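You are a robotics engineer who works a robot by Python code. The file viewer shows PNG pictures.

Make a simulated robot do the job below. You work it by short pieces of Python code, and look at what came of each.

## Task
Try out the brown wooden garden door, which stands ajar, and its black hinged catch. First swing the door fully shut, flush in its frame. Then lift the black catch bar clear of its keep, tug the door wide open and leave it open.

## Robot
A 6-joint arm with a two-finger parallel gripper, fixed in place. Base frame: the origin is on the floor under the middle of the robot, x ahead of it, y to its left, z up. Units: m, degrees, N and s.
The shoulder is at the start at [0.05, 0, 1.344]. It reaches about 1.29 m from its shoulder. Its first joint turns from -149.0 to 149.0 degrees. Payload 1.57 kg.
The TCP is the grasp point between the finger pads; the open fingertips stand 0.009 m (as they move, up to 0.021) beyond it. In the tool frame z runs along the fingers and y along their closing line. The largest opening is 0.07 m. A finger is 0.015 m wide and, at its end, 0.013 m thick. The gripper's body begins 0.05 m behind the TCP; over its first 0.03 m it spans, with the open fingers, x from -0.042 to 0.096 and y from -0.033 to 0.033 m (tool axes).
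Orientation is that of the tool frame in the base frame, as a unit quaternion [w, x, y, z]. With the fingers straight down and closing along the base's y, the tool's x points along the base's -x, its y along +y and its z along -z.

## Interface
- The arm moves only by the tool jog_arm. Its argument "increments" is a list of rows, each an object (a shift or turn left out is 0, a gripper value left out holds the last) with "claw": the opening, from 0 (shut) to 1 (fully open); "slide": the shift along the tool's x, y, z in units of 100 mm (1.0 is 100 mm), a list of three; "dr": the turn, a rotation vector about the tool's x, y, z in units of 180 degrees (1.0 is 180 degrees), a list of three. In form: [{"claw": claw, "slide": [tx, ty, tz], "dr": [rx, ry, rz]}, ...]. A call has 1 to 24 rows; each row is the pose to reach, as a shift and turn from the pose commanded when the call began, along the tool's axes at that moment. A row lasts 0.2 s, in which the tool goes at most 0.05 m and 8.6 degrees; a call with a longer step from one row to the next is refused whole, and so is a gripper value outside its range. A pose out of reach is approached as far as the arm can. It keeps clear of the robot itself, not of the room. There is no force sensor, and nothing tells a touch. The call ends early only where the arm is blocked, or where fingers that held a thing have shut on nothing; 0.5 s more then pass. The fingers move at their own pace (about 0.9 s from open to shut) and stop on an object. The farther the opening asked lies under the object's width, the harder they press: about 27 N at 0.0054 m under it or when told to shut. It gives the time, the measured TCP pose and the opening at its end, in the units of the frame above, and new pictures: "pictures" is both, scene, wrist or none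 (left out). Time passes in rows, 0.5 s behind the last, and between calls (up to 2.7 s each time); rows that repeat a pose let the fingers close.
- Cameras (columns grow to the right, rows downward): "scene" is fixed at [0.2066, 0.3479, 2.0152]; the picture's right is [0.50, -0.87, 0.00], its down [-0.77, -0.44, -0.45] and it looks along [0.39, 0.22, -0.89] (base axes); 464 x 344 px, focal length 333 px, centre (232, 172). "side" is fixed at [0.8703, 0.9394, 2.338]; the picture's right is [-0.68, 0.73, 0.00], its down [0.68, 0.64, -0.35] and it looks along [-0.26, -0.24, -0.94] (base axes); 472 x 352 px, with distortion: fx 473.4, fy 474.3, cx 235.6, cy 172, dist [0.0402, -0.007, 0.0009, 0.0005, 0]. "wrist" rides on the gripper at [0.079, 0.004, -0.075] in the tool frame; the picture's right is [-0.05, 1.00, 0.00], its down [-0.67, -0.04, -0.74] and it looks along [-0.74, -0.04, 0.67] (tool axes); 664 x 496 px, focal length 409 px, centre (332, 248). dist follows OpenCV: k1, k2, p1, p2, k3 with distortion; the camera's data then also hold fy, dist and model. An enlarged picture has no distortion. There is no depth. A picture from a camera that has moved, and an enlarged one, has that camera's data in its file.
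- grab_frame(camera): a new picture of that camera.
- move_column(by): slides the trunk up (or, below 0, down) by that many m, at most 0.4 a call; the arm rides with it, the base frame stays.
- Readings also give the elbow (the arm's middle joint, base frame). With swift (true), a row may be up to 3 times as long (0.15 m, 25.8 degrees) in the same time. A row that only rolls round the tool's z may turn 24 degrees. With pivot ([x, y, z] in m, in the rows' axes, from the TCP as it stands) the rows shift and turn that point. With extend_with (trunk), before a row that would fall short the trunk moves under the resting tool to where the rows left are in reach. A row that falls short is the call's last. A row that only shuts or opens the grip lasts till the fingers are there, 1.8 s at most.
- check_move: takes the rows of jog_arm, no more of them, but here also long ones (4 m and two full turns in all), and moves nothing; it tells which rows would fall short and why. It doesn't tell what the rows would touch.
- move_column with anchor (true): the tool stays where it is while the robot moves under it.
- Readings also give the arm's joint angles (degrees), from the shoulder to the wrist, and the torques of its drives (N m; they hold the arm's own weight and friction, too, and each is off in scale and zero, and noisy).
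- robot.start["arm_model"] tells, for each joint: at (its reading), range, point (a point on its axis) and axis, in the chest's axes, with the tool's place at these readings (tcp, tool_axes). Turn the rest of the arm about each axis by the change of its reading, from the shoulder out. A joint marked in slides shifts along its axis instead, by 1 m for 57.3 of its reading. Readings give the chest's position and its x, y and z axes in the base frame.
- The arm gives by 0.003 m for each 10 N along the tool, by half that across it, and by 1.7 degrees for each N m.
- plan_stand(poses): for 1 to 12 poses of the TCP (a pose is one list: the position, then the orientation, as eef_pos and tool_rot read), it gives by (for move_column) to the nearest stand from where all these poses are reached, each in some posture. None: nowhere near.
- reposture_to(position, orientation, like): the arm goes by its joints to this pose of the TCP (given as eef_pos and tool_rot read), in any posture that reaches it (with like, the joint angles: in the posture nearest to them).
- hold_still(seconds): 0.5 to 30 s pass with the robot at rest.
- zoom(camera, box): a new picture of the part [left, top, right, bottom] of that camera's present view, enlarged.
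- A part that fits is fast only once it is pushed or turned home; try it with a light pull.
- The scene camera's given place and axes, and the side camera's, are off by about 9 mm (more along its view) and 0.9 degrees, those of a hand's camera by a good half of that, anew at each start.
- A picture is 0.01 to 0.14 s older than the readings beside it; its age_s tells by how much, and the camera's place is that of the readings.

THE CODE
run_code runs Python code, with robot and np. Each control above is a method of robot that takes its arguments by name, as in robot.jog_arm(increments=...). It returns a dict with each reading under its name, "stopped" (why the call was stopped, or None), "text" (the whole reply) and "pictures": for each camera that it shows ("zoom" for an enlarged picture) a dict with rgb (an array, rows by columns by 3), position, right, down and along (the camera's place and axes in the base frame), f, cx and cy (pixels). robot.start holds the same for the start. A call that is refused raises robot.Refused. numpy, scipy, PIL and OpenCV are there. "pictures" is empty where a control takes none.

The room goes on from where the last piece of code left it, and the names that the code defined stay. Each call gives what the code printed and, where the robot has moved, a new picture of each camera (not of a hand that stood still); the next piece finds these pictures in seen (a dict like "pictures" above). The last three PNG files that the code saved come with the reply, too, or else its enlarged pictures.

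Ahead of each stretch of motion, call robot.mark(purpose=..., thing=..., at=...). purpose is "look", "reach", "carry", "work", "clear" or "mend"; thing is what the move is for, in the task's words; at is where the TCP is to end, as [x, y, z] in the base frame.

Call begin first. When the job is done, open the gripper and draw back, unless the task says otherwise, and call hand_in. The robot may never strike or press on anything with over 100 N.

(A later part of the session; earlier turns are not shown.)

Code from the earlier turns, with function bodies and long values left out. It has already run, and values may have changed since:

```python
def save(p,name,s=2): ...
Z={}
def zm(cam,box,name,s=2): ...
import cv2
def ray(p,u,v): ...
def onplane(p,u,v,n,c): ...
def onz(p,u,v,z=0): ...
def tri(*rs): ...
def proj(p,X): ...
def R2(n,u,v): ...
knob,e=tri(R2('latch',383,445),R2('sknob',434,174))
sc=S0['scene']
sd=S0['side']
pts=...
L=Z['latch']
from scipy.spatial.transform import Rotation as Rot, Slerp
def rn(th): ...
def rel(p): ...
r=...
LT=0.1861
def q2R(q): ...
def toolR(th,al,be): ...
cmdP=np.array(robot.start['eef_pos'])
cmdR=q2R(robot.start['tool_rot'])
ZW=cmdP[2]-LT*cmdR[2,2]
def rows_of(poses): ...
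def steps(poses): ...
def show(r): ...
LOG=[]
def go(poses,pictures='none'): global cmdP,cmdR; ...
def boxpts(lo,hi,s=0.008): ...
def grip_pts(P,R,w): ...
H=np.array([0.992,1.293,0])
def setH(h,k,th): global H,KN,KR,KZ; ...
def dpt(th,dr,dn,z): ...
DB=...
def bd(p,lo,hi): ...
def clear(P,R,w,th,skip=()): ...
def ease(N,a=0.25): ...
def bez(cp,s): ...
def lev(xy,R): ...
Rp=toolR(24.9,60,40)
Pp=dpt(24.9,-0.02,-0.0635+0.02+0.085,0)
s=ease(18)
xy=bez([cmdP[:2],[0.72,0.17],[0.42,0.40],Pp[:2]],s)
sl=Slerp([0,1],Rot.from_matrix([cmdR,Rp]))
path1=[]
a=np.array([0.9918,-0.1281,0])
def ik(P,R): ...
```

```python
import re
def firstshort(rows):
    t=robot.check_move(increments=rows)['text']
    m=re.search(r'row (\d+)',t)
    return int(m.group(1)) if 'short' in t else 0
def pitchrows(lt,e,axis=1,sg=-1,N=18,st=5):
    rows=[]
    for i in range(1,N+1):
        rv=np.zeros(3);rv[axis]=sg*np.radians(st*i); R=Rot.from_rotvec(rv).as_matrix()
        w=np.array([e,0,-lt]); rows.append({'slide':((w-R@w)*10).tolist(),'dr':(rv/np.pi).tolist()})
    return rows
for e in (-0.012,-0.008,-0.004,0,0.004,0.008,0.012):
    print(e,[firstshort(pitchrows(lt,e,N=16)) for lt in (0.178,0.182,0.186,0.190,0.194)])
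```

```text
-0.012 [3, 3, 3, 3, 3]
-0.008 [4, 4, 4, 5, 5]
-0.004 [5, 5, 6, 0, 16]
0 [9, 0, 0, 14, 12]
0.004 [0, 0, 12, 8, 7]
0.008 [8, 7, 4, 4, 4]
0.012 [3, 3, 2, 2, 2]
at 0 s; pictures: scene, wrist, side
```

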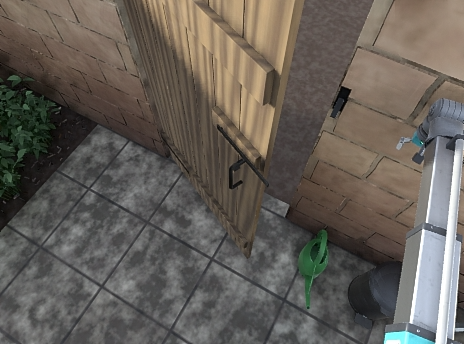

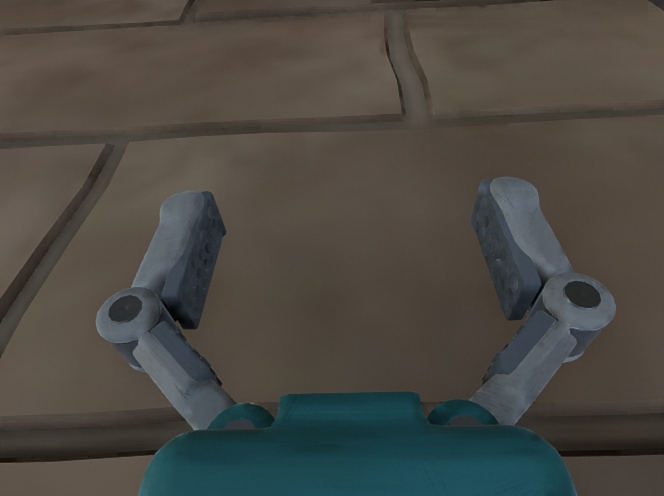

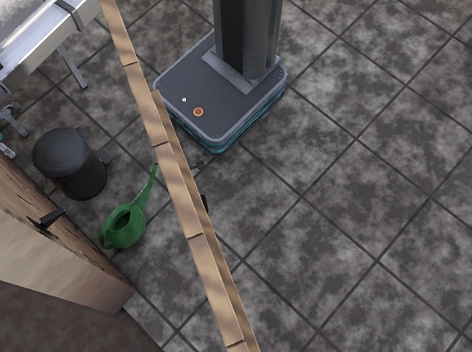

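```python
for dz in (-.004,-.003,-.002,-.001,.001,.002,.003,.004):
    print(dz,firstshort([{'slide':[0,0,-dz*10]}]),firstshort([{'slide':[3,0,-dz*10]}]),firstshort([{'slide':[3,4,-dz*10]}]))
def mk1(N=18,dz=0):
    s=ease(N); xy=bez([cmdP[:2],[0.72,0.17],[0.42,0.40],Pp[:2]],s)
    sl=Slerp([0,1],Rot.from_matrix([cmdR,Rp])); path=[]
    for si,p in zip(s,xy):
        u=np.sin(min(1,si/0.95)*np.pi/2)
        R=sl(u).as_matrix(); path.append((lev(p,R)+[0,0,dz],R,max(0,1-si*1.6)))
    return path
for LT in (0.184,0.185,0.186):
    ZW=cmdP[2]-LT*cmdR[2,2]
    print(LT,[firstshort(rows_of(mk1(N,dz))) for N in (18,24) for dz in (-.002,-.001,0,.001,.002)])
```

```text
-0.004 1 1 1
-0.003 0 1 1
-0.002 0 1 1
-0.001 0 0 0
0.001 0 0 0
0.002 0 0 0
0.003 1 0 0
0.004 1 1 1
0.184 [15, 0, 6, 4, 2, 0, 0, 0, 5, 2]
0.185 [0, 0, 6, 4, 2, 0, 0, 0, 5, 2]
0.186 [0, 0, 6, 4, 2, 0, 0, 9, 5, 2]
at 0 s; pictures: scene, wrist, side
```

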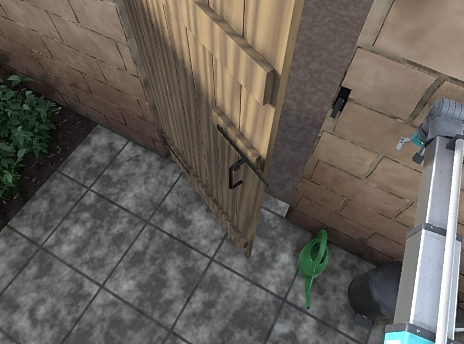

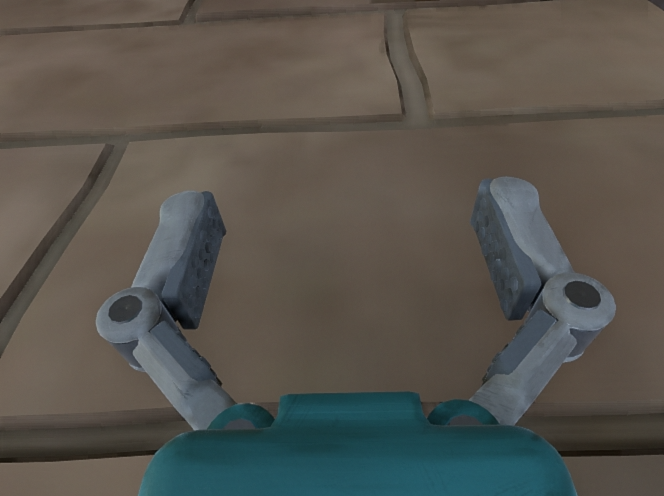

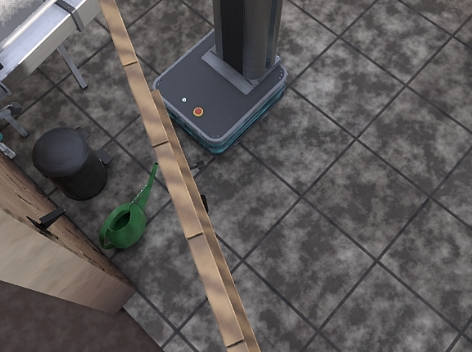

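```python
LT=0.185; ZW=cmdP[2]-LT*cmdR[2,2]-0.0012
path1=mk1(20); print(steps(path1)); fs=firstshort(rows_of(path1)); print(fs)
if fs==0:
    robot.mark(purpose='reach',thing='brown wooden garden door',at=path1[-1][0].tolist())
    r=go(path1)
```

```text
[(0.007, 1.3), (0.019, 3.7), (0.03, 5.8), (0.038, 7.2), (0.042, 7.8), (0.043, 7.7), (0.044, 7.3), (0.044, 6.9), (0.044, 6.4), (0.044, 5.9), (0.044, 5.2), (0.044, 4.6), (0.043, 3.9), (0.043, 3.1), (0.043, 2.3), (0.042, 1.5), (0.038, 0.7), (0.03, 0.1), (0.019, 0.0), (0.007, 0.0)]
0
{'stopped': None, 'time': 2.7, 'eef_pos': [0.6085, 0.3124, 1.2335], 'tool_rot': [0.426, 0.278, 0.848, 0.152], 'width': 0.0077, 'joint angles': [-37.1, 0.0, 0.1, 1.6, -38.5, -49.1, 88.3], 'joint torques': [0.07, -0.04, -0.85, -0.54, -0.61, 0.78, -0.03], 'chest position': [0.0007, -0.0012, 1.3435]}
err mm [  39.3176 -282.9342  -36.1405] deg [-5.1471 13.8647  9.0943]
at 3 s; pictures: scene, wrist, side
```

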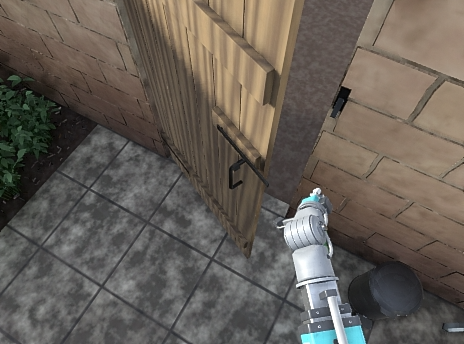

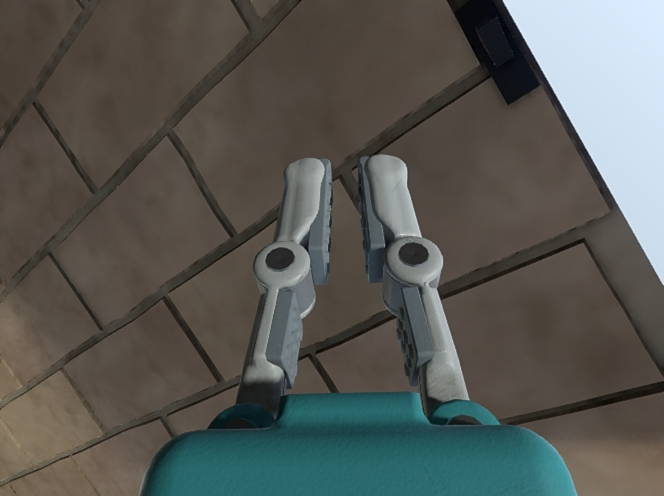

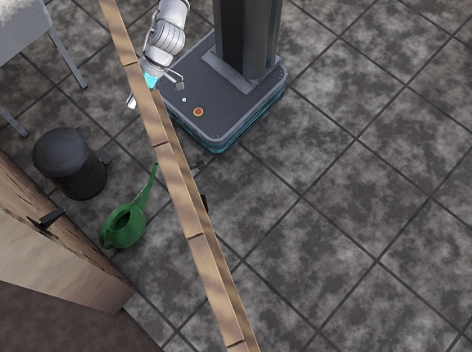

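```python
print(r['text'])
S1=dict(seen); r1=r
for i,(P,R,c) in enumerate(path1[8:13]): print(i+9,P,np.degrees(Rot.from_matrix(q2R(r['tool_rot'])@R.T).as_rotvec()),c,ik(P,R))
```

```text
time: 2.7
eef_pos: [0.6085, 0.3124, 1.2335]
tool_rot: [0.426, 0.278, 0.848, 0.152]
width: 0.0077
joint angles: [-37.1, 0.0, 0.1, 1.6, -38.5, -49.1, 88.3]
joint torques: [0.07, -0.04, -0.85, -0.54, -0.61, 0.78, -0.03]
elbow: [0.3759, 0.2453, 1.3415]
out of reach, approached as far as the arm can: row 11 (row 11: joint 2 at its end (1 is at the shoulder); short by 0.012 m and 1.0 degrees)
joints allow a turn about the tool's z of: [80.0, -260.0]
trunk travel left (down, up): [-0.839, 0.131]
chest position: [0.0007, -0.0012, 1.3435]
chest axes: [[1.0, 0.0, -0.0005], [0.0, 1.0, 0.0002], [0.0005, -0.0002, 1.0]]
9 [0.6614 0.2578 1.2111] [ 2.744  -8.0127 -5.2133] 0.29678497436027074 [-27.2322   0.5394 -21.3335 -48.6819  65.375 ]
10 [0.63   0.2866 1.2226] [ 1.0507 -3.3197 -2.144 ] 0.19902237399636014 [-32.5494   0.5192 -30.8675 -47.9572  78.3682]
11 [0.6011 0.3178 1.2335] [-0.4656  0.8838  0.6051] 0.10125977363244942 [-38.1734   0.5091 -40.2925 -49.3351  90.7906]
12 [0.5752 0.3516 1.2434] [-1.7898  4.5549  3.0059] 0.0034971732685388224 [-43.7903   0.5095 -48.461  -52.353  101.4708]
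13 [0.5535 0.3882 1.252 ] [-2.9083  7.6561  5.0341] 0 [-49.0402   0.5205 -54.8545 -56.2426 109.8807]
at 3 s; pictures: none, as the robot has not moved
```

```python
def sync(r):
    global cmdP,cmdR
    cmdP=np.array(r['eef_pos']);cmdR=q2R(r['tool_rot'])
def go(poses,pictures='none'):
    global cmdP,cmdR
    kw={} if pictures=='none' else {'pictures':pictures}
    r=robot.jog_arm(increments=rows_of(poses),**kw)
    cmdP,cmdR=poses[-1][0].copy(),poses[-1][1].copy()
    LOG.append((r,cmdP.copy(),cmdR.copy()));show(r)
    if r['stopped'] or 'out of reach' in r['text']: print(r['text'])
    return r
sync(r1); print('wrist z',cmdP[2]-LT*cmdR[2,2],ZW)
def mk1b(N=11,dz=0):
    s=ease(N,0.3); xy=bez([cmdP[:2],[0.55,0.39],[0.505,0.50],Pp[:2]],s)
    sl=Slerp([0,1],Rot.from_matrix([cmdR,Rp])); path=[]
    for si,p in zip(s,xy):
        R=sl(np.sin(si*np.pi/2)).as_matrix(); path.append((lev(p,R)+[0,0,dz],R,0))
    return path
p=mk1b(); print(steps(p))
for P,R,c in p: print(P,ik(P,R),clear(P,R,0,24.9)[:2])
print([firstshort(rows_of(mk1b(11,dz))) for dz in (-.003,-.002,-.001,0,.001,.002,.003)])
```

```text
wrist z 1.3428786015137346 1.34049963000037
[(0.008, 0.7), (0.024, 2.1), (0.033, 2.8), (0.036, 2.9), (0.036, 2.6), (0.036, 2.2), (0.036, 1.8), (0.036, 1.3), (0.033, 0.7), (0.023, 0.2), (0.008, 0.0)]
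[0.6035 0.3191 1.2327] [-38.0768   0.5122 -39.8968 -49.4238  90.1599] [(0.079, 'body', 'bar'), (0.119, 'fingers', 'bar')]
[0.5904 0.3382 1.2371] [-41.0204   0.513  -43.8891 -50.8793  95.4913] [(0.079, 'body', 'bar'), (0.104, 'fingers', 'bar')]
[0.5737 0.3663 1.2432] [-45.0805   0.5188 -49.0457 -53.3685 102.3688] [(0.082, 'fingers', 'bar'), (0.088, 'body', 'bar')]
[0.5583 0.3984 1.2496] [-49.1913   0.5314 -53.8308 -56.3993 108.7528] [(0.065, 'fingers', 'bar'), (0.092, 'fingers', 'slab')]
[0.5466 0.4319 1.2554] [-52.8256   0.5502 -57.7174 -59.4603 113.9351] [(0.057, 'fingers', 'bar'), (0.078, 'fingers', 'slab')]
[0.5395 0.4668 1.2605] [-55.8268   0.5749 -60.7316 -62.2378 117.9343] [(0.061, 'fingers', 'bar'), (0.071, 'fingers', 'slab')]
[0.538  0.5022 1.2646] [-58.0784   0.6046 -62.9403 -64.4721 120.8283] [(0.073, 'fingers', 'slab'), (0.074, 'fingers', 'bar')]
[0.5432 0.5373 1.2675] [-59.5173   0.638  -64.41   -65.9853 122.7084] [(0.075, 'fingers', 'knob'), (0.078, 'fingers', 'block')]
[0.5539 0.5681 1.2691] [-60.142    0.6704 -65.1596 -66.6868 123.6272] [(0.071, 'fingers', 'knob'), (0.079, 'fingers', 'block')]
[0.5647 0.5884 1.2696] [-60.2241   0.6935 -65.3597 -66.8031 123.848 ] [(0.071, 'fingers', 'knob'), (0.079, 'fingers', 'block')]
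[0.5692 0.5953 1.2696] [-60.1908   0.7017 -65.3676 -66.776  123.8466] [(0.072, 'fingers', 'knob'), (0.078, 'fingers', 'block')]
[1, 1, 1, 1, 3, 3, 5]
at 3 s; pictures: scene, wrist, side
```

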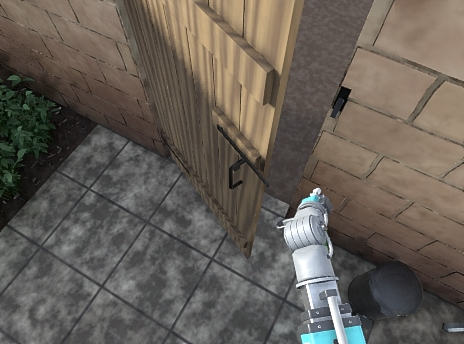

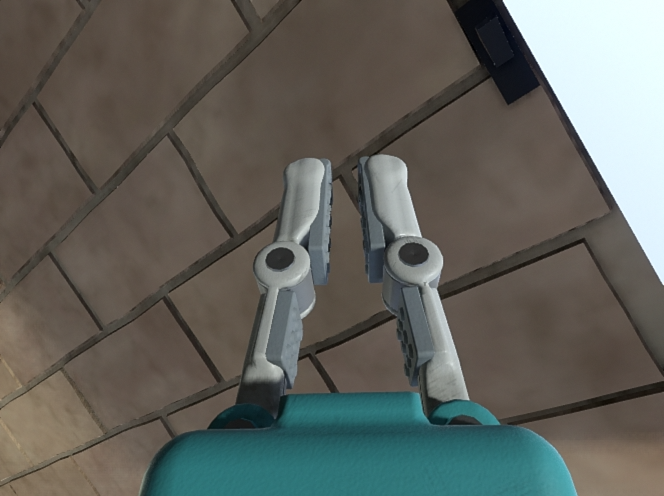

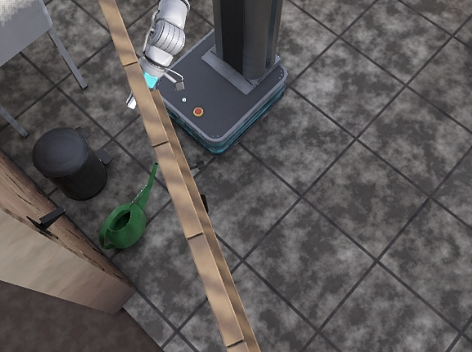

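```python
def zrange(d,lo=-0.012,hi=0.012,st=0.001):
    ok=[round(float(dz),4) for dz in np.arange(lo,hi+1e-9,st) if firstshort(rows_of([(cmdP+np.array([d[0],d[1],dz]),cmdR,None)]))==0]
    return (ok[0],ok[-1]) if ok else None
print([zrange(d) for d in ([0.01,0.01],[0.4,0],[0,0.4])])
print(robot.check_move(increments=rows_of(mk1b(11,0.0024)))['text'])
```

```text
[(-0.002, 0.003), (0.004, 0.008), (0.003, 0.007)]
would fall short: row 4, 5, 6, 7, 8, 9, 10, 11 (row 4: joint 2 at its end (1 is at the shoulder); short by 0.012 m and 1.0 degrees; no clear posture reaches the last pose from here; with extend_with the robot looks for a place from which the rows are in reach)
at 3 s; pictures: scene, wrist, side
```

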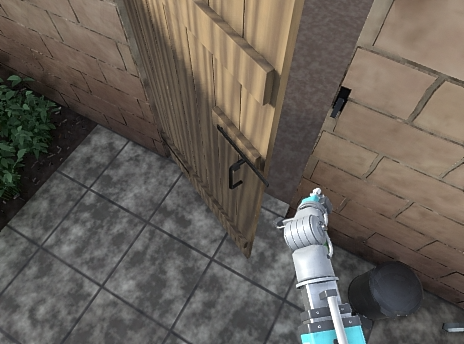

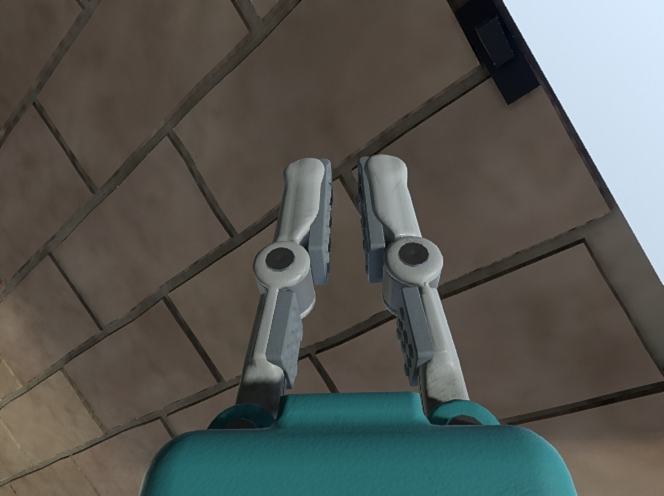

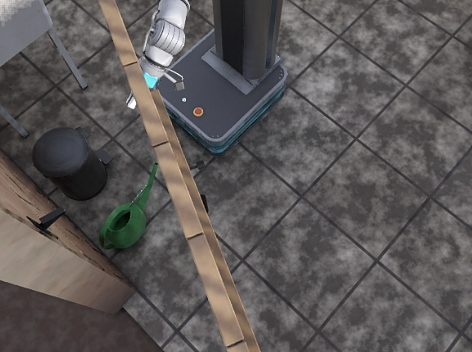

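```python
print(ik(cmdP,cmdR))
def level(ds):
    global cmdR,ZW
    A=[];b=[]
    for d in ds:
        zr=zrange(d,-0.009,0.009,0.0005)
        print(d,zr)
        if zr: A.append([1,d[0],d[1]]);b.append(np.mean(zr))
    c,sx,sy=np.linalg.lstsq(np.array(A),np.array(b),rcond=None)[0]
    cmdR=Rot.from_rotvec([-sy,sx,0]).as_matrix()@cmdR
    ZW=cmdP[2]-LT*cmdR[2,2]+c
    print('offset',c,'tilt deg',np.degrees([sx,sy]),'ZW',ZW)
level([[0.03,0.03],[0.4,0],[0,0.4]])
res=[firstshort(rows_of(mk1b(11,dz))) for dz in (-.002,-.001,0,.001,.002)];print(res)
if res[2]==0:
    p=mk1b(11)
    robot.mark(purpose='reach',thing='brown wooden garden door',at=p[-1][0].tolist())
    r=go(p)
```

```text
[-37.0058   0.5126 -38.3973 -48.9724  88.1532]
[0.03, 0.03] (-0.0025, 0.0035)
[0.4, 0] (0.004, 0.0085)
[0, 0.4] (0.003, 0.0075)
offset -0.00042647058823529216 tilt deg [0.9563 0.8131] ZW 1.3449701139729926
[1, 3, 3, 5, 0]
at 3 s; pictures: scene, wrist, side
```

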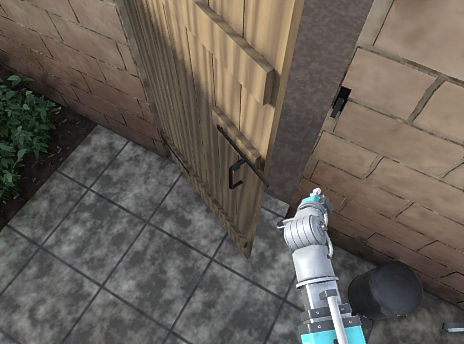

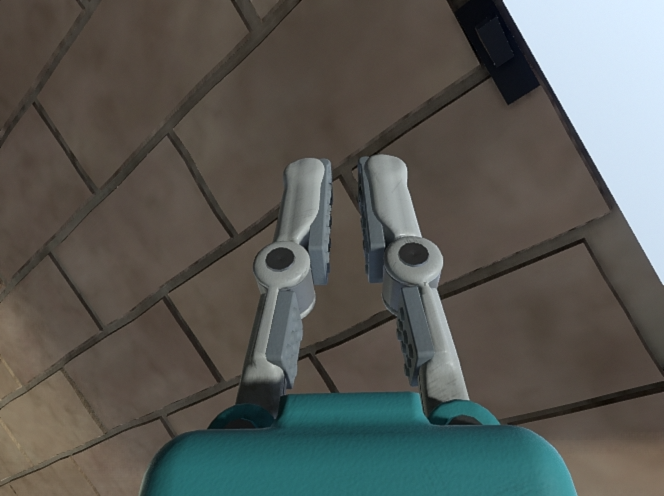

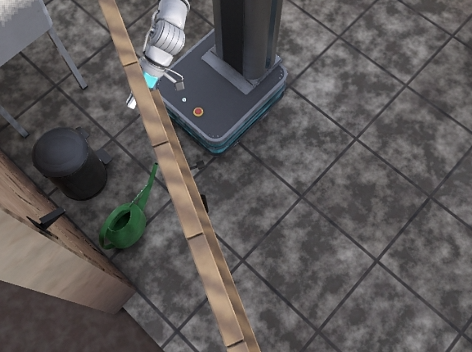

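```python
sync(r1)
for d in ([0.02,0.015],[0.05,0.04],[0.1,0.08],[0.2,0.15],[0.4,0.3],[0.1,0],[0.2,0],[0,0.1],[0,0.2],[0.2,-0.3],[-0.2,0.3]):
    print(d,zrange(d,-0.008,0.014,0.0005))
```

```text
[0.02, 0.015] (-0.002, 0.0035)
[0.05, 0.04] (-0.0015, 0.004)
[0.1, 0.08] (0.0, 0.0055)
[0.2, 0.15] (0.0025, 0.008)
[0.4, 0.3] (0.0045, 0.0075)
[0.1, 0] (-0.0015, 0.006)
[0.2, 0] (0.0005, 0.008)
[0, 0.1] (-0.001, 0.0055)
[0, 0.2] (0.0005, 0.0075)
[0.2, -0.3] (0.004, 0.008)
[-0.2, 0.3] (0.003, 0.0065)
at 3 s; pictures: scene, wrist, side
```

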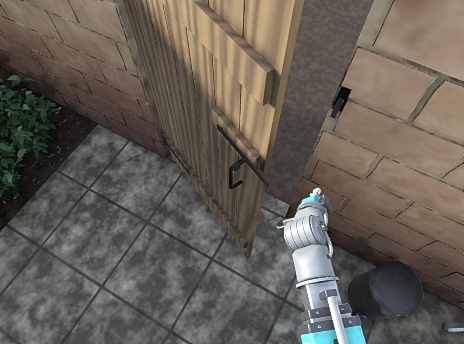

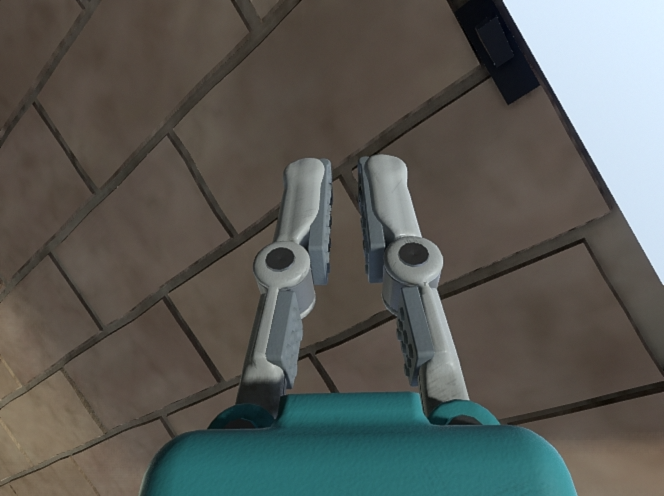

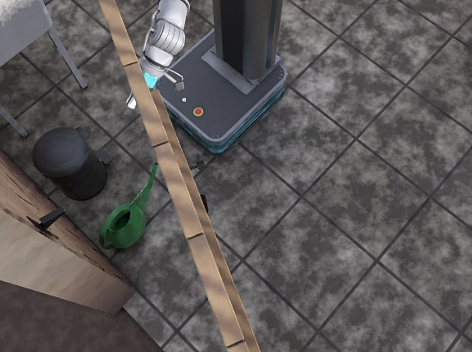

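```python
sync(r1); ZW=cmdP[2]-LT*cmdR[2,2]
def ramp(p,dz,dist=0.25):
    out=[];l=0;P0=cmdP
    for P,R,c in p:
        l+=np.linalg.norm(P-P0);P0=P; out.append((P+[0,0,dz*min(1,l/dist)],R,c))
    return out
res={dz:firstshort(rows_of(ramp(mk1b(11),dz))) for dz in (0.002,.003,.004,.005,.006,.007,.008,.009)};print(res)
res2={dz:firstshort(rows_of(ramp(mk1b(11),dz,0.12))) for dz in (0.002,.003,.004,.005,.006,.007,.008,.009)};print(res2)
dist=0.25 if res[0.006]==0 else 0.12
p=ramp(mk1b(11),0.006,dist)
if firstshort(rows_of(p))==0:
    robot.mark(purpose='reach',thing='brown wooden garden door',at=p[-1][0].tolist())
    r=go(p)
```

```text
{0.002: 5, 0.003: 0, 0.004: 0, 0.005: 0, 0.006: 0, 0.007: 0, 0.008: 8, 0.009: 8}
{0.002: 0, 0.003: 0, 0.004: 0, 0.005: 0, 0.006: 0, 0.007: 0, 0.008: 4, 0.009: 4}
{'stopped': None, 'time': 5.2, 'eef_pos': [0.5538, 0.5656, 1.2716], 'tool_rot': [0.522, 0.342, 0.758, 0.189], 'width': 0.0, 'joint angles': [-60.1, 0.0, 4.7, 6.1, -65.3, -66.5, 123.8], 'joint torques': [0.53, -0.02, -0.32, -0.04, -1.17, 0.22, -0.02], 'chest position': [0.0002, -0.0008, 1.3435]}
err mm [-15.3824 -29.7342  -6.4195] deg [0.0873 0.0183 0.1233]
time: 5.2
eef_pos: [0.5538, 0.5656, 1.2716]
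tool_rot: [0.522, 0.342, 0.758, 0.189]
width: 0.0
joint angles: [-60.1, 0.0, 4.7, 6.1, -65.3, -66.5, 123.8]
joint torques: [0.53, -0.02, -0.32, -0.04, -1.17, 0.22, -0.02]
elbow: [0.3333, 0.494, 1.3459]
out of reach, approached as far as the arm can: row 10 (row 10: the arm can't take that pose from this posture; short by 0.022 m and 0.0 degrees)
joints allow a turn about the tool's z of: [40.0, -290.0]
trunk travel left (down, up): [-0.839, 0.131]
chest position: [0.0002, -0.0008, 1.3435]
chest axes: [[1.0, 0.0, -0.0001], [0.0, 1.0, -0.0002], [0.0001, 0.0002, 1.0]]
at 5 s; pictures: scene, wrist, side
```

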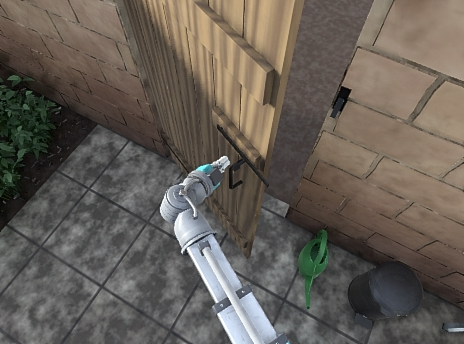

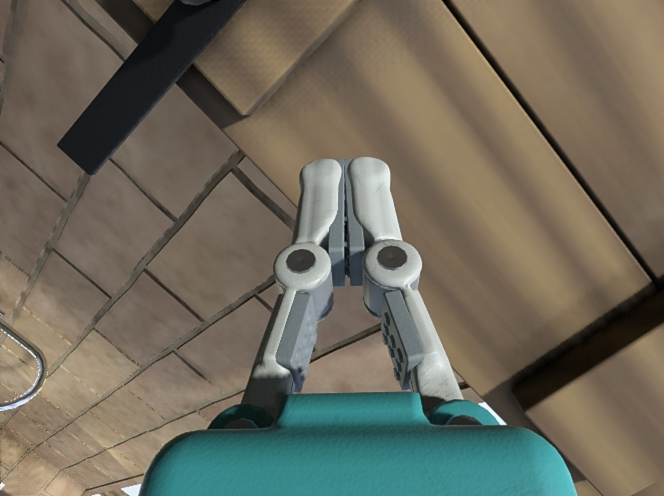

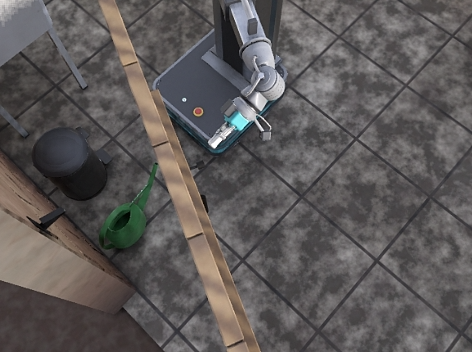

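```python
S2=dict(seen); r2=r; sync(r2)
print(zrange([0.005,0],-0.01,0.008,0.0005), zrange([0.02,0],-0.01,0.008,0.0005), zrange([0.35,-0.1],-0.012,0.012,0.001))
print({k:v for k,v in S2['wrist'].items() if k!='rgb'})
save(S2['wrist'],'w2.png',2)
zm('scene',[185,135,255,195],'g2scene',2)
zm('side',[195,100,275,160],'g2side',2)
```

```text
(-0.003, 0.0035) (-0.003, 0.003) (0.0, 0.004)
{'position': array([0.4682, 0.6309, 1.251 ]), 'right': array([0.3323, 0.6555, 0.6781]), 'down': array([-0.5496, -0.4497,  0.704 ]), 'along': array([ 0.7665, -0.6067,  0.2108]), 'f': 409.2, 'cx': 332.0, 'cy': 248.0, 'age_s': 0.037}
g2scene {'position': array([0.2066, 0.3479, 2.0152]), 'right': array([ 0.4978, -0.8673,  0.    ]), 'down': array([-0.7741, -0.4443, -0.4509]), 'along': array([ 0.3911,  0.2245, -0.8926]), 'f': 1906.6, 'cx': 300.8, 'cy': 212.1, 'age_s': 0.031, 'rgb': (344, 464, 3)}
g2side {'position': array([0.8703, 0.9394, 2.338 ]), 'right': array([-0.6831,  0.7303,  0.    ]), 'down': array([ 0.684 ,  0.6398, -0.3505]), 'along': array([-0.2559, -0.2394, -0.9366]), 'f': 2774.0, 'cx': 239.2, 'cy': 420.9, 'age_s': 0.055, 'rgb': (351, 472, 3)}
at 5 s; pictures: scene, wrist, side, w2.png, g2scene.png, g2side.png
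```

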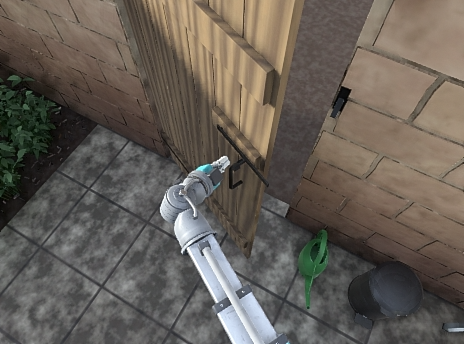

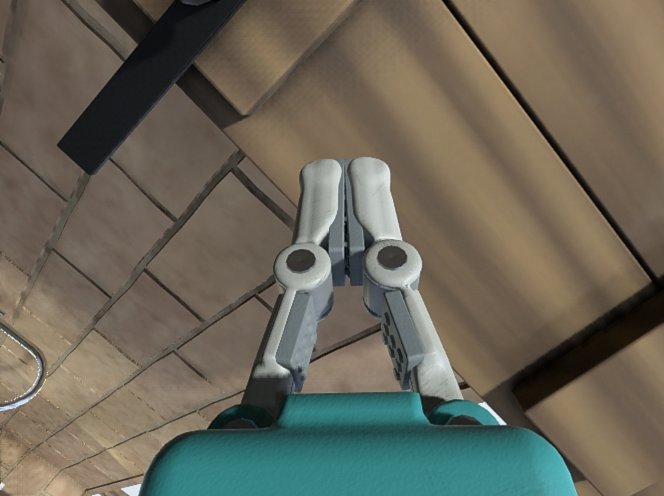

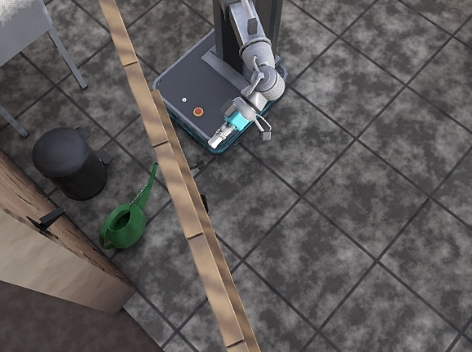

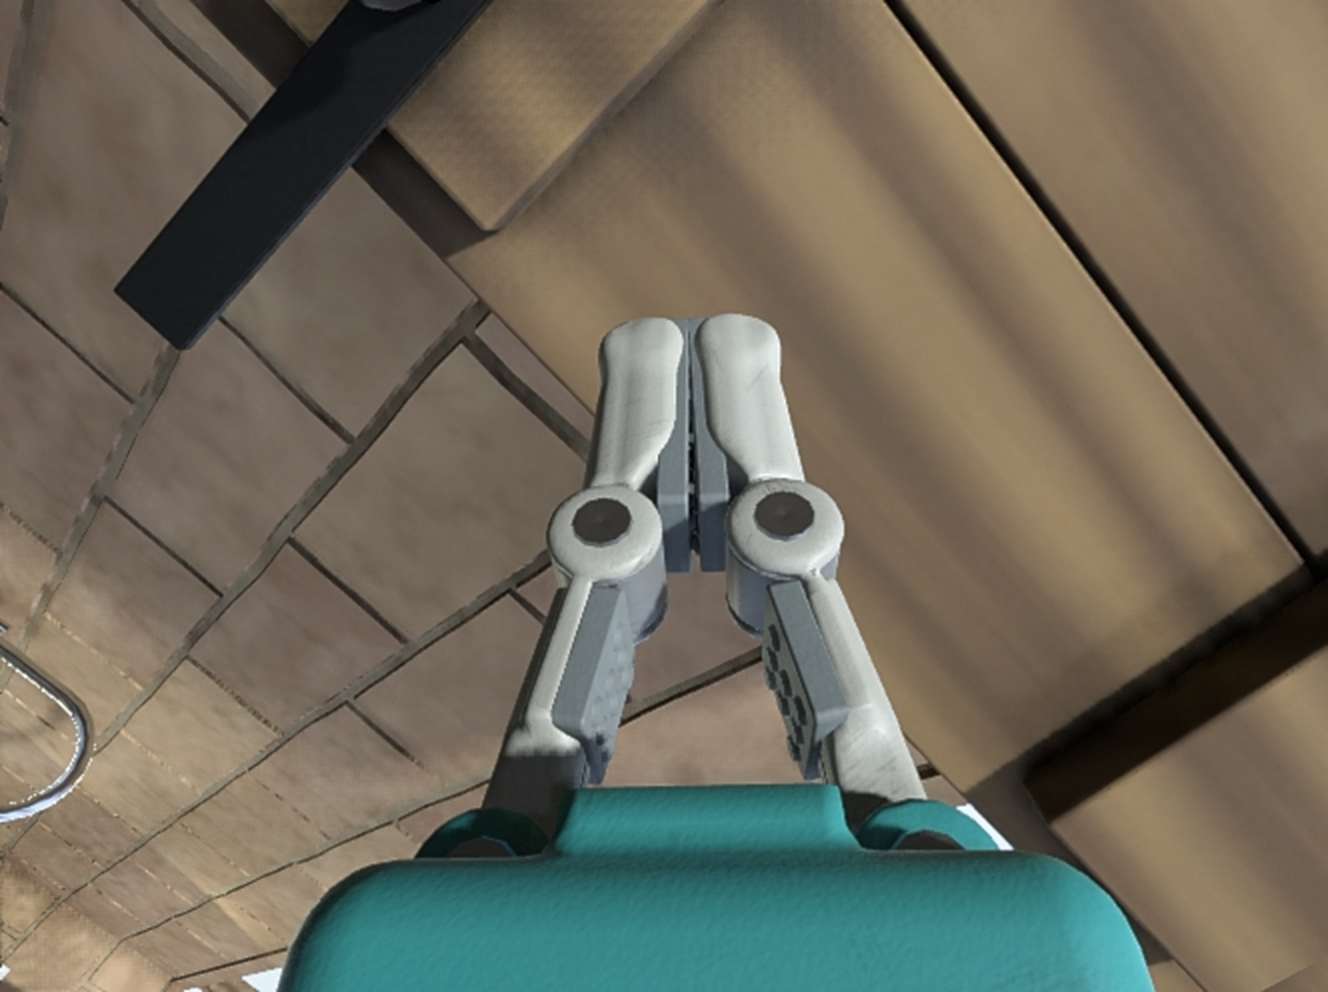

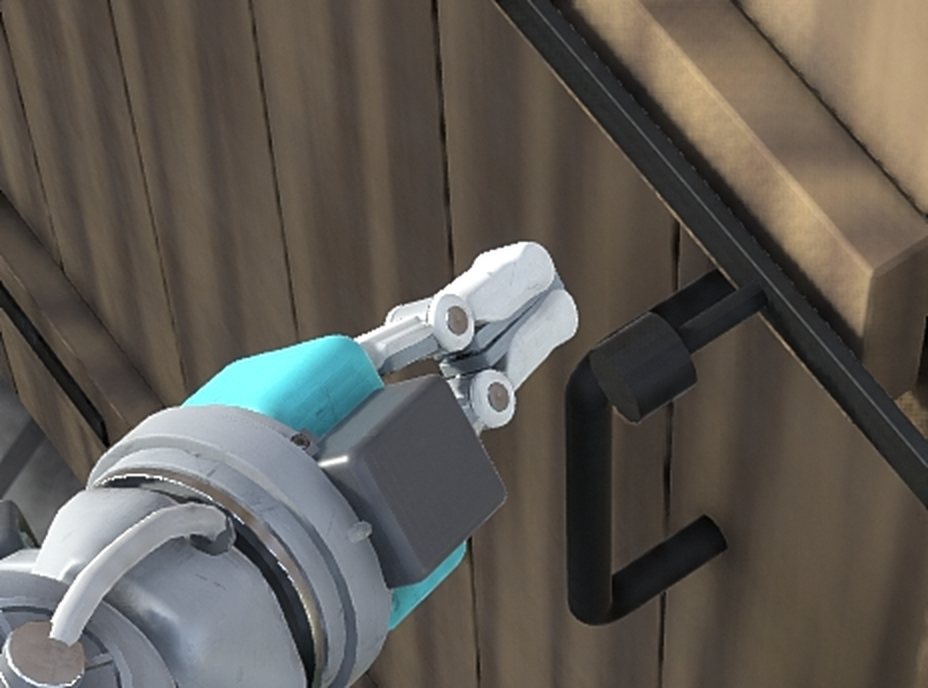

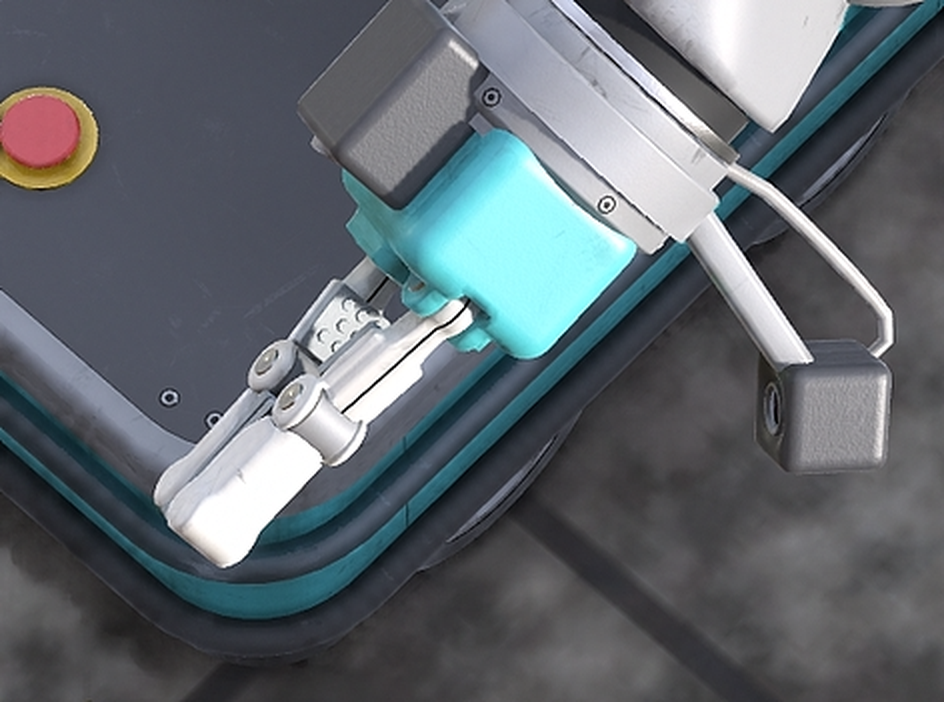

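```python
from scipy.optimize import least_squares
def corr(p,kind,x,Rt=None):
    q=dict(p); i={'scene':0,'side':6,'wrist':12}[kind]; t=x[i:i+3]; w=x[i+3:i+6]
    if kind=='wrist':
        C=np.column_stack([p['right'],p['down'],p['along']]); t=C@t; w=C@w
    Rm=Rot.from_rotvec(w).as_matrix()
    q['position']=p['position']+t
    for k in('right','down','along'): q[k]=Rm@p[k]
    return q
OB={}
def ob(name,p,kind,u,v,s,sig=1.0):
    u=(u+.5)/s;v=(v+.5)/s
    if 'dist' in p:
        K=np.array([[p['f'],0,p['cx']],[0,p['fy'],p['cy']],[0,0,1]])
        u,v=cv2.undistortPoints(np.array([[[u,v]]],float),K,np.array(p['dist']),P=K).ravel()
    OB.setdefault(name,[]).append(({k:p[k] for k in p if k not in('rgb','dist')},kind,u,v,sig))
w2=S2['wrist'];w1=S1['wrist']
ob('knob',L,'scene',383,445,2,1.5);ob('knob',Z['sknob'],'side',434,174,2)
ob('htop',L,'scene',342,462,2,3);ob('htop',Z['sknob'],'side',456,455,2,3)
ob('tiptop',L,'scene',661,598,2);ob('tiptop',w2,'wrist',183,349,2,1.5)
ob('tipbot',L,'scene',657,621,2);ob('tipbot',w2,'wrist',114,290,2,1.5)
ob('block',L,'scene',553,378,2);ob('block',w2,'wrist',487,230,2,2)
ob('ledge',sc,'scene',788,316,3);ob('ledge',w2,'wrist',1052,823,2,2)
for k,(a,b) in pts.items(): ob(k,Z['keep'],'scene',*a,2);ob(k,Z['skeep'],'side',*b,2,1.5)
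ob('plate top R',w1,'wrist',507,105,1,2);ob('plate top L',w1,'wrist',539,85,1,2)
ob('F1',sc,'scene',635,777,3,.7);ob('F1',sd,'side',728,778,3,.7)
ob('Fj',sc,'scene',858,652,3);ob('Fj',sd,'side',408,872,3)
G=[(Z['g2scene'],'scene',457,321,(-1,1)),(Z['g2scene'],'scene',498,397,(-1,-1)),(Z['g2side'],'side',290,399,(-1,1)),(Z['g2side'],'side',263,364,(-1,-1)),(w2,'wrist',783,515,(1,1)),(w2,'wrist',601,520,(1,-1))]
P2=np.array(r2['eef_pos']);RR2=q2R(r2['tool_rot'])
TL={}
for (u,v),ij in zip([(635,777),(442,668),(852,902),(267,568),(305,862),(510,995)],[(0,0),(0,1),(0,-1),(0,2),(-1,1),(-1,0)]): ob('T',sc,'scene',u,v,3,.8); TL[len(TL)]=ij
for (u,v),ij in zip([(728,778),(905,590),(1068,413),(1130,782),(530,993),(340,412)],[(0,0),(-1,0),(-2,0),(-1,1),(1,0),(0,-2)]): ob('T',sd,'side',u,v,3,.8); TL[len(TL)]=ij
TO=OB.pop('T')
names=list(OB)
X0=np.array([tri(*[ray(p,u,v) for p,k,u,v,s in OB[n]])[0] for n in names])
def resid(x):
    out=list(x[0:3]/.008)+list(x[3:6]/.011)+list(x[6:9]/.008)+list(x[9:12]/.011)+list(x[12:15]/.004)+list(x[15:18]/.007)
    g=x[18:21];t=x[21:26];X=x[26:].reshape(-1,3)
    for n,Xi in zip(names,X):
        for p,k,u,v,s in OB[n]: out+=list((proj(corr(p,k,x),Xi)-[u,v])/s)
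        if n[0]=='F': out.append(Xi[2]/.004)
    for p,k,u,v,(a,b) in G: out+=list((proj(corr(p,k,x),P2+RR2@(g*[a,b,1]))-[(u+.5)/2,(v+.5)/2])/1.5)
    for i,(p,k,u,v,s) in enumerate(TO):
        q=Rot.from_euler('z',t[4]).apply([TL[i][0]*t[2],TL[i][1]*t[3],0])+[t[0],t[1],0]
        out+=list((proj(corr(p,k,x),q)-[u,v])/s)
    return np.array(out)
sol=least_squares(resid,np.r_[np.zeros(18),.009,.01,-.015,.53,.67,.45,.475,0,X0.ravel()],x_scale=0.01)
CX=sol.x;print(np.sqrt(np.mean(sol.fun**2)),np.abs(sol.fun).max())
for i in (0,6,12): print(CX[i:i+3],np.degrees(CX[i+3:i+6]))
print('pins',CX[18:21],'tiles',CX[21:25],np.degrees(CX[25]))
PT=dict(zip(names,CX[26:].reshape(-1,3)))
for n in names: print(n,PT[n])
sdc=corr(sd,'side',CX);scc=corr(sc,'scene',CX);Lc=corr(L,'scene',CX);skc=corr(Z['sknob'],'side',CX);hc=corr(Z['hinge'],'scene',CX)
a=onz(sdc,345/3,0,1.8);b=onz(sdc,740/3,1055/3,1.8);d=b-a;print(np.degrees(np.arctan2(d[0],d[1])))
a=onz(skc,256/2,0,1.5);b=onz(skc,527/2,700/2,1.5);d=b-a;print(np.degrees(np.arctan2(d[0],d[1])))
a=onz(Lc,298/2,0,1.21);b=onz(Lc,603/2,347/2,1.21);d=a-b;print(np.degrees(np.arctan2(d[0],d[1])))
print('hinge corner',onz(hc,200,228),onz(scc,100,124),onz(scc,1120/3,795/3))
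```

```text
0.34360209552360016 0.9142888635273964
[-0.0016 -0.0064  0.0061] [ 0.3457 -0.5692 -0.4663]
[ 0.0014 -0.0032 -0.007 ] [-0.1414  0.1188  0.533 ]
[-0.0037  0.0019  0.0015] [-0.0634 -0.1585  0.0183]
pins [ 0.0073  0.0101 -0.0168] tiles [0.5437 0.6704 0.4494 0.4778] 0.2685296629938111
knob [0.6056 0.556  1.1796]
htop [0.6434 0.5932 1.0714]
tiptop [0.5971 0.4484 1.1885]
tipbot [0.5973 0.4479 1.1693]
block [0.6359 0.5098 1.2183]
ledge [0.6387 0.5098 1.4487]
ramp top L [0.9847 0.388  1.1876]
ramp top R [0.9844 0.3703 1.1877]
ramp tip L [0.9289 0.3875 1.1549]
ramp tip R [0.9286 0.3699 1.1556]
plate top L [0.9973 0.3956 1.2248]
plate top R [0.9976 0.3624 1.2256]
plate bot L [0.996  0.3956 1.1152]
F1 [0.5431 0.6712 0.0008]
Fj [ 1.0033  0.3991 -0.0003]
24.94611066387311
24.799310717037528
24.894742036857444
hinge corner [0.995  1.3052 0.    ] [0.9898 1.9062 0.    ] [ 0.9888 -0.1861  0.    ]
at 5 s; pictures: none, as the robot has not moved
```

```python
TH0=24.88; r0,n0=rn(np.radians(TH0)); knob=PT['knob'].copy()
print('block front',rel(PT['block']),'back',rel(onz(Lc,603.5/2,347.5/2,PT['block'][2])),'tip',rel(PT['tiptop']))
w2c=corr(w2,'wrist',CX)
print('ledge under back',rel(onz(w2c,1026/2,778/2,PT['ledge'][2])),rel(PT['ledge']))
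print('gap',rel(tri(ray(w2c,888/2,0),ray(Lc,420/2,100/2))[0]))
cbar=PT['tiptop']@n0
print('pivot',rel(onplane(Lc,241.5/2,127.5/2,n0,cbar)),'knobbase',rel(onplane(Lc,468.5/2,398.5/2,n0,cbar)),'tcp',rel(cmdP))
setH([0.999,1.295],knob,TH0);print(KR,KN,dpt(-0.2,0,0,KZ))
LT=0.1861; sync(r2); ZW=cmdP[2]-LT*cmdR[2,2];print(ZW)
DF=-0.0635; TIP=0.0205; DR=-0.005
def mkpush(thend=-0.1):
    a=rel(cmdP); gap=a[1]-(DF+TIP); arc=np.radians(TH0-thend)*(KR+DR)
    v=np.array([.012,.022,.022,.016,.011,.009,.010,.014,.020,.026,.030,.032,.032,.032,.031,.029,.026,.022,.018,.014,.011,.008,.005,.003])
    s=np.cumsum(v); s[6:]=s[5]+(s[6:]-s[5])*(gap+arc-s[5])/(s[-1]-s[5])
    out=[]
    for si in s:
        if si<gap:
            u=si/gap; P=dpt(TH0,a[0]+(DR-a[0])*np.sin(u*np.pi/2),a[1]-si,0); th=TH0
        else:
            th=TH0-np.degrees((si-gap)/(KR+DR)); P=dpt(th,DR,DF+TIP,0)
        R=toolR(th,60,40); out.append((lev(P,R),R,0))
    return out
p=mkpush();print(steps(p))
for P,R,c in p[::3]+[p[-1]]: print(P,ik(P,R))
print(robot.check_move(increments=rows_of(p))['text'])
```

```text
block front [ 0.0291 -0.0469  1.2183] back [ 0.0293 -0.0672  1.2183] tip [ 0.1012 -0.0376  1.1885]
ledge under back [ 0.0274 -0.0704  1.4487] [ 0.0279 -0.0495  1.4487]
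gap [-0.0726 -0.0655  1.2433]
pivot [-0.1372 -0.0376  1.1726] knobbase [-0.0015 -0.0376  1.1708] tcp [0.013  0.051  1.2716]
0.8359753920960862 0.045987526358863974 [0.9559 0.4589 1.1796]
1.3429554622084097
[(0.013, 0.1), (0.023, 0.0), (0.023, 0.0), (0.016, 0.0), (0.011, 0.0), (0.009, 0.0), (0.01, 0.6), (0.014, 1.0), (0.02, 1.4), (0.026, 1.8), (0.03, 2.1), (0.032, 2.2), (0.032, 2.2), (0.032, 2.2), (0.031, 2.1), (0.029, 2.0), (0.026, 1.8), (0.022, 1.5), (0.018, 1.2), (0.014, 1.0), (0.011, 0.8), (0.008, 0.6), (0.005, 0.3), (0.003, 0.2)]
[0.5662 0.5638 1.2717] [-59.1523   0.6725 -65.1732 -65.8146 123.363 ]
[0.6262 0.5506 1.2717] [-54.336    0.6943 -64.1511 -61.461  121.0631]
[0.654  0.539  1.2717] [-51.8694   0.7004 -63.3837 -58.7525 119.5239]
[0.7096 0.516  1.2717] [-46.5873   0.7096 -60.2065 -50.4312 114.0574]
[0.7997 0.4883 1.2717] [-38.9646   0.7446 -52.1701 -38.646  102.8596]
[0.8904 0.4711 1.2717] [-32.7183   0.7998 -39.0584 -29.5554  87.1058]
[0.9563 0.4651 1.2717] [-29.0883   0.8497 -25.6117 -25.1353  71.9971]
[0.9894 0.4641 1.2717] [-27.5373   0.8772 -17.7567 -23.7147  63.3734]
[0.9975 0.464  1.2717] [-27.1869   0.8841 -15.7738 -23.4539  61.2099]
every row is in reach
at 5 s; pictures: scene, wrist, side
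```

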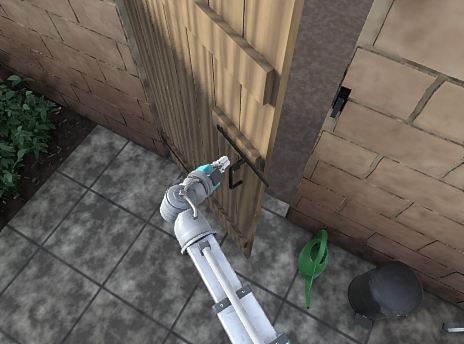

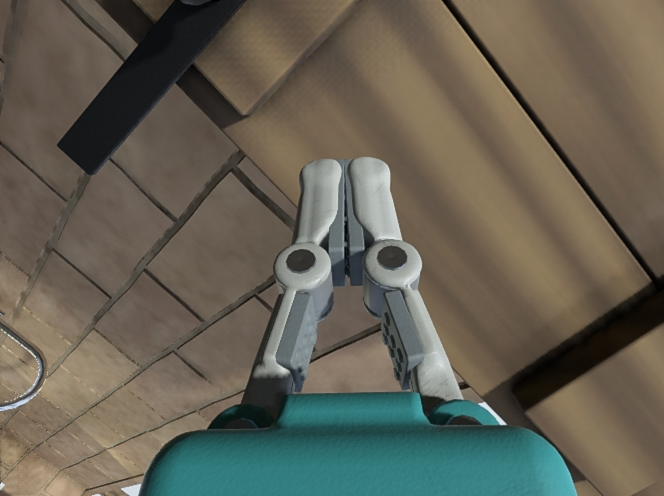

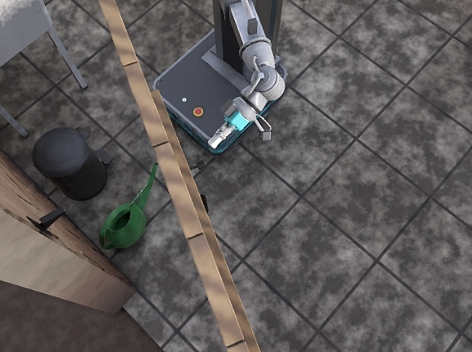

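```python
DF=-0.066
p=mkpush(-0.1)
robot.mark(purpose='work',thing='brown wooden garden door',at=p[-1][0].tolist())
r=go(p); r3=r
zm('scene',[295,60,365,125],'keep3',2)
zm('side',[10,190,110,270],'skeep3',2)
```

```text
{'stopped': None, 'time': 10.3, 'eef_pos': [0.9994, 0.4648, 1.2715], 'tool_rot': [0.469, 0.172, 0.815, 0.294], 'width': 0.0, 'joint angles': [-27.2, 0.0, 11.1, 12.2, -16.1, -23.7, 61.5], 'joint torques': [3.08, -0.04, 5.52, 5.72, -0.28, 1.62, -0.06], 'chest position': [-0.0006, 0.0006, 1.3427]}
err mm [-0.5628  0.775  -0.175 ] deg [-0.1761  0.2202 -0.2584]
keep3 {'position': array([0.2066, 0.3479, 2.0152]), 'right': array([ 0.4978, -0.8673,  0.    ]), 'down': array([-0.7741, -0.4443, -0.4509]), 'along': array([ 0.3911,  0.2245, -0.8926]), 'f': 1760.0, 'cx': -286.6, 'cy': 592.7, 'age_s': 0.024, 'rgb': (344, 464, 3)}
skeep3 {'position': array([0.8703, 0.9394, 2.338 ]), 'right': array([-0.6831,  0.7303,  0.    ]), 'down': array([ 0.684 ,  0.6398, -0.3505]), 'along': array([-0.2559, -0.2394, -0.9366]), 'f': 2086.9, 'cx': 1004.8, 'cy': -78.4, 'age_s': 0.048, 'rgb': (351, 472, 3)}
at 10 s; pictures: scene, wrist, side, keep3.png, skeep3.png
```

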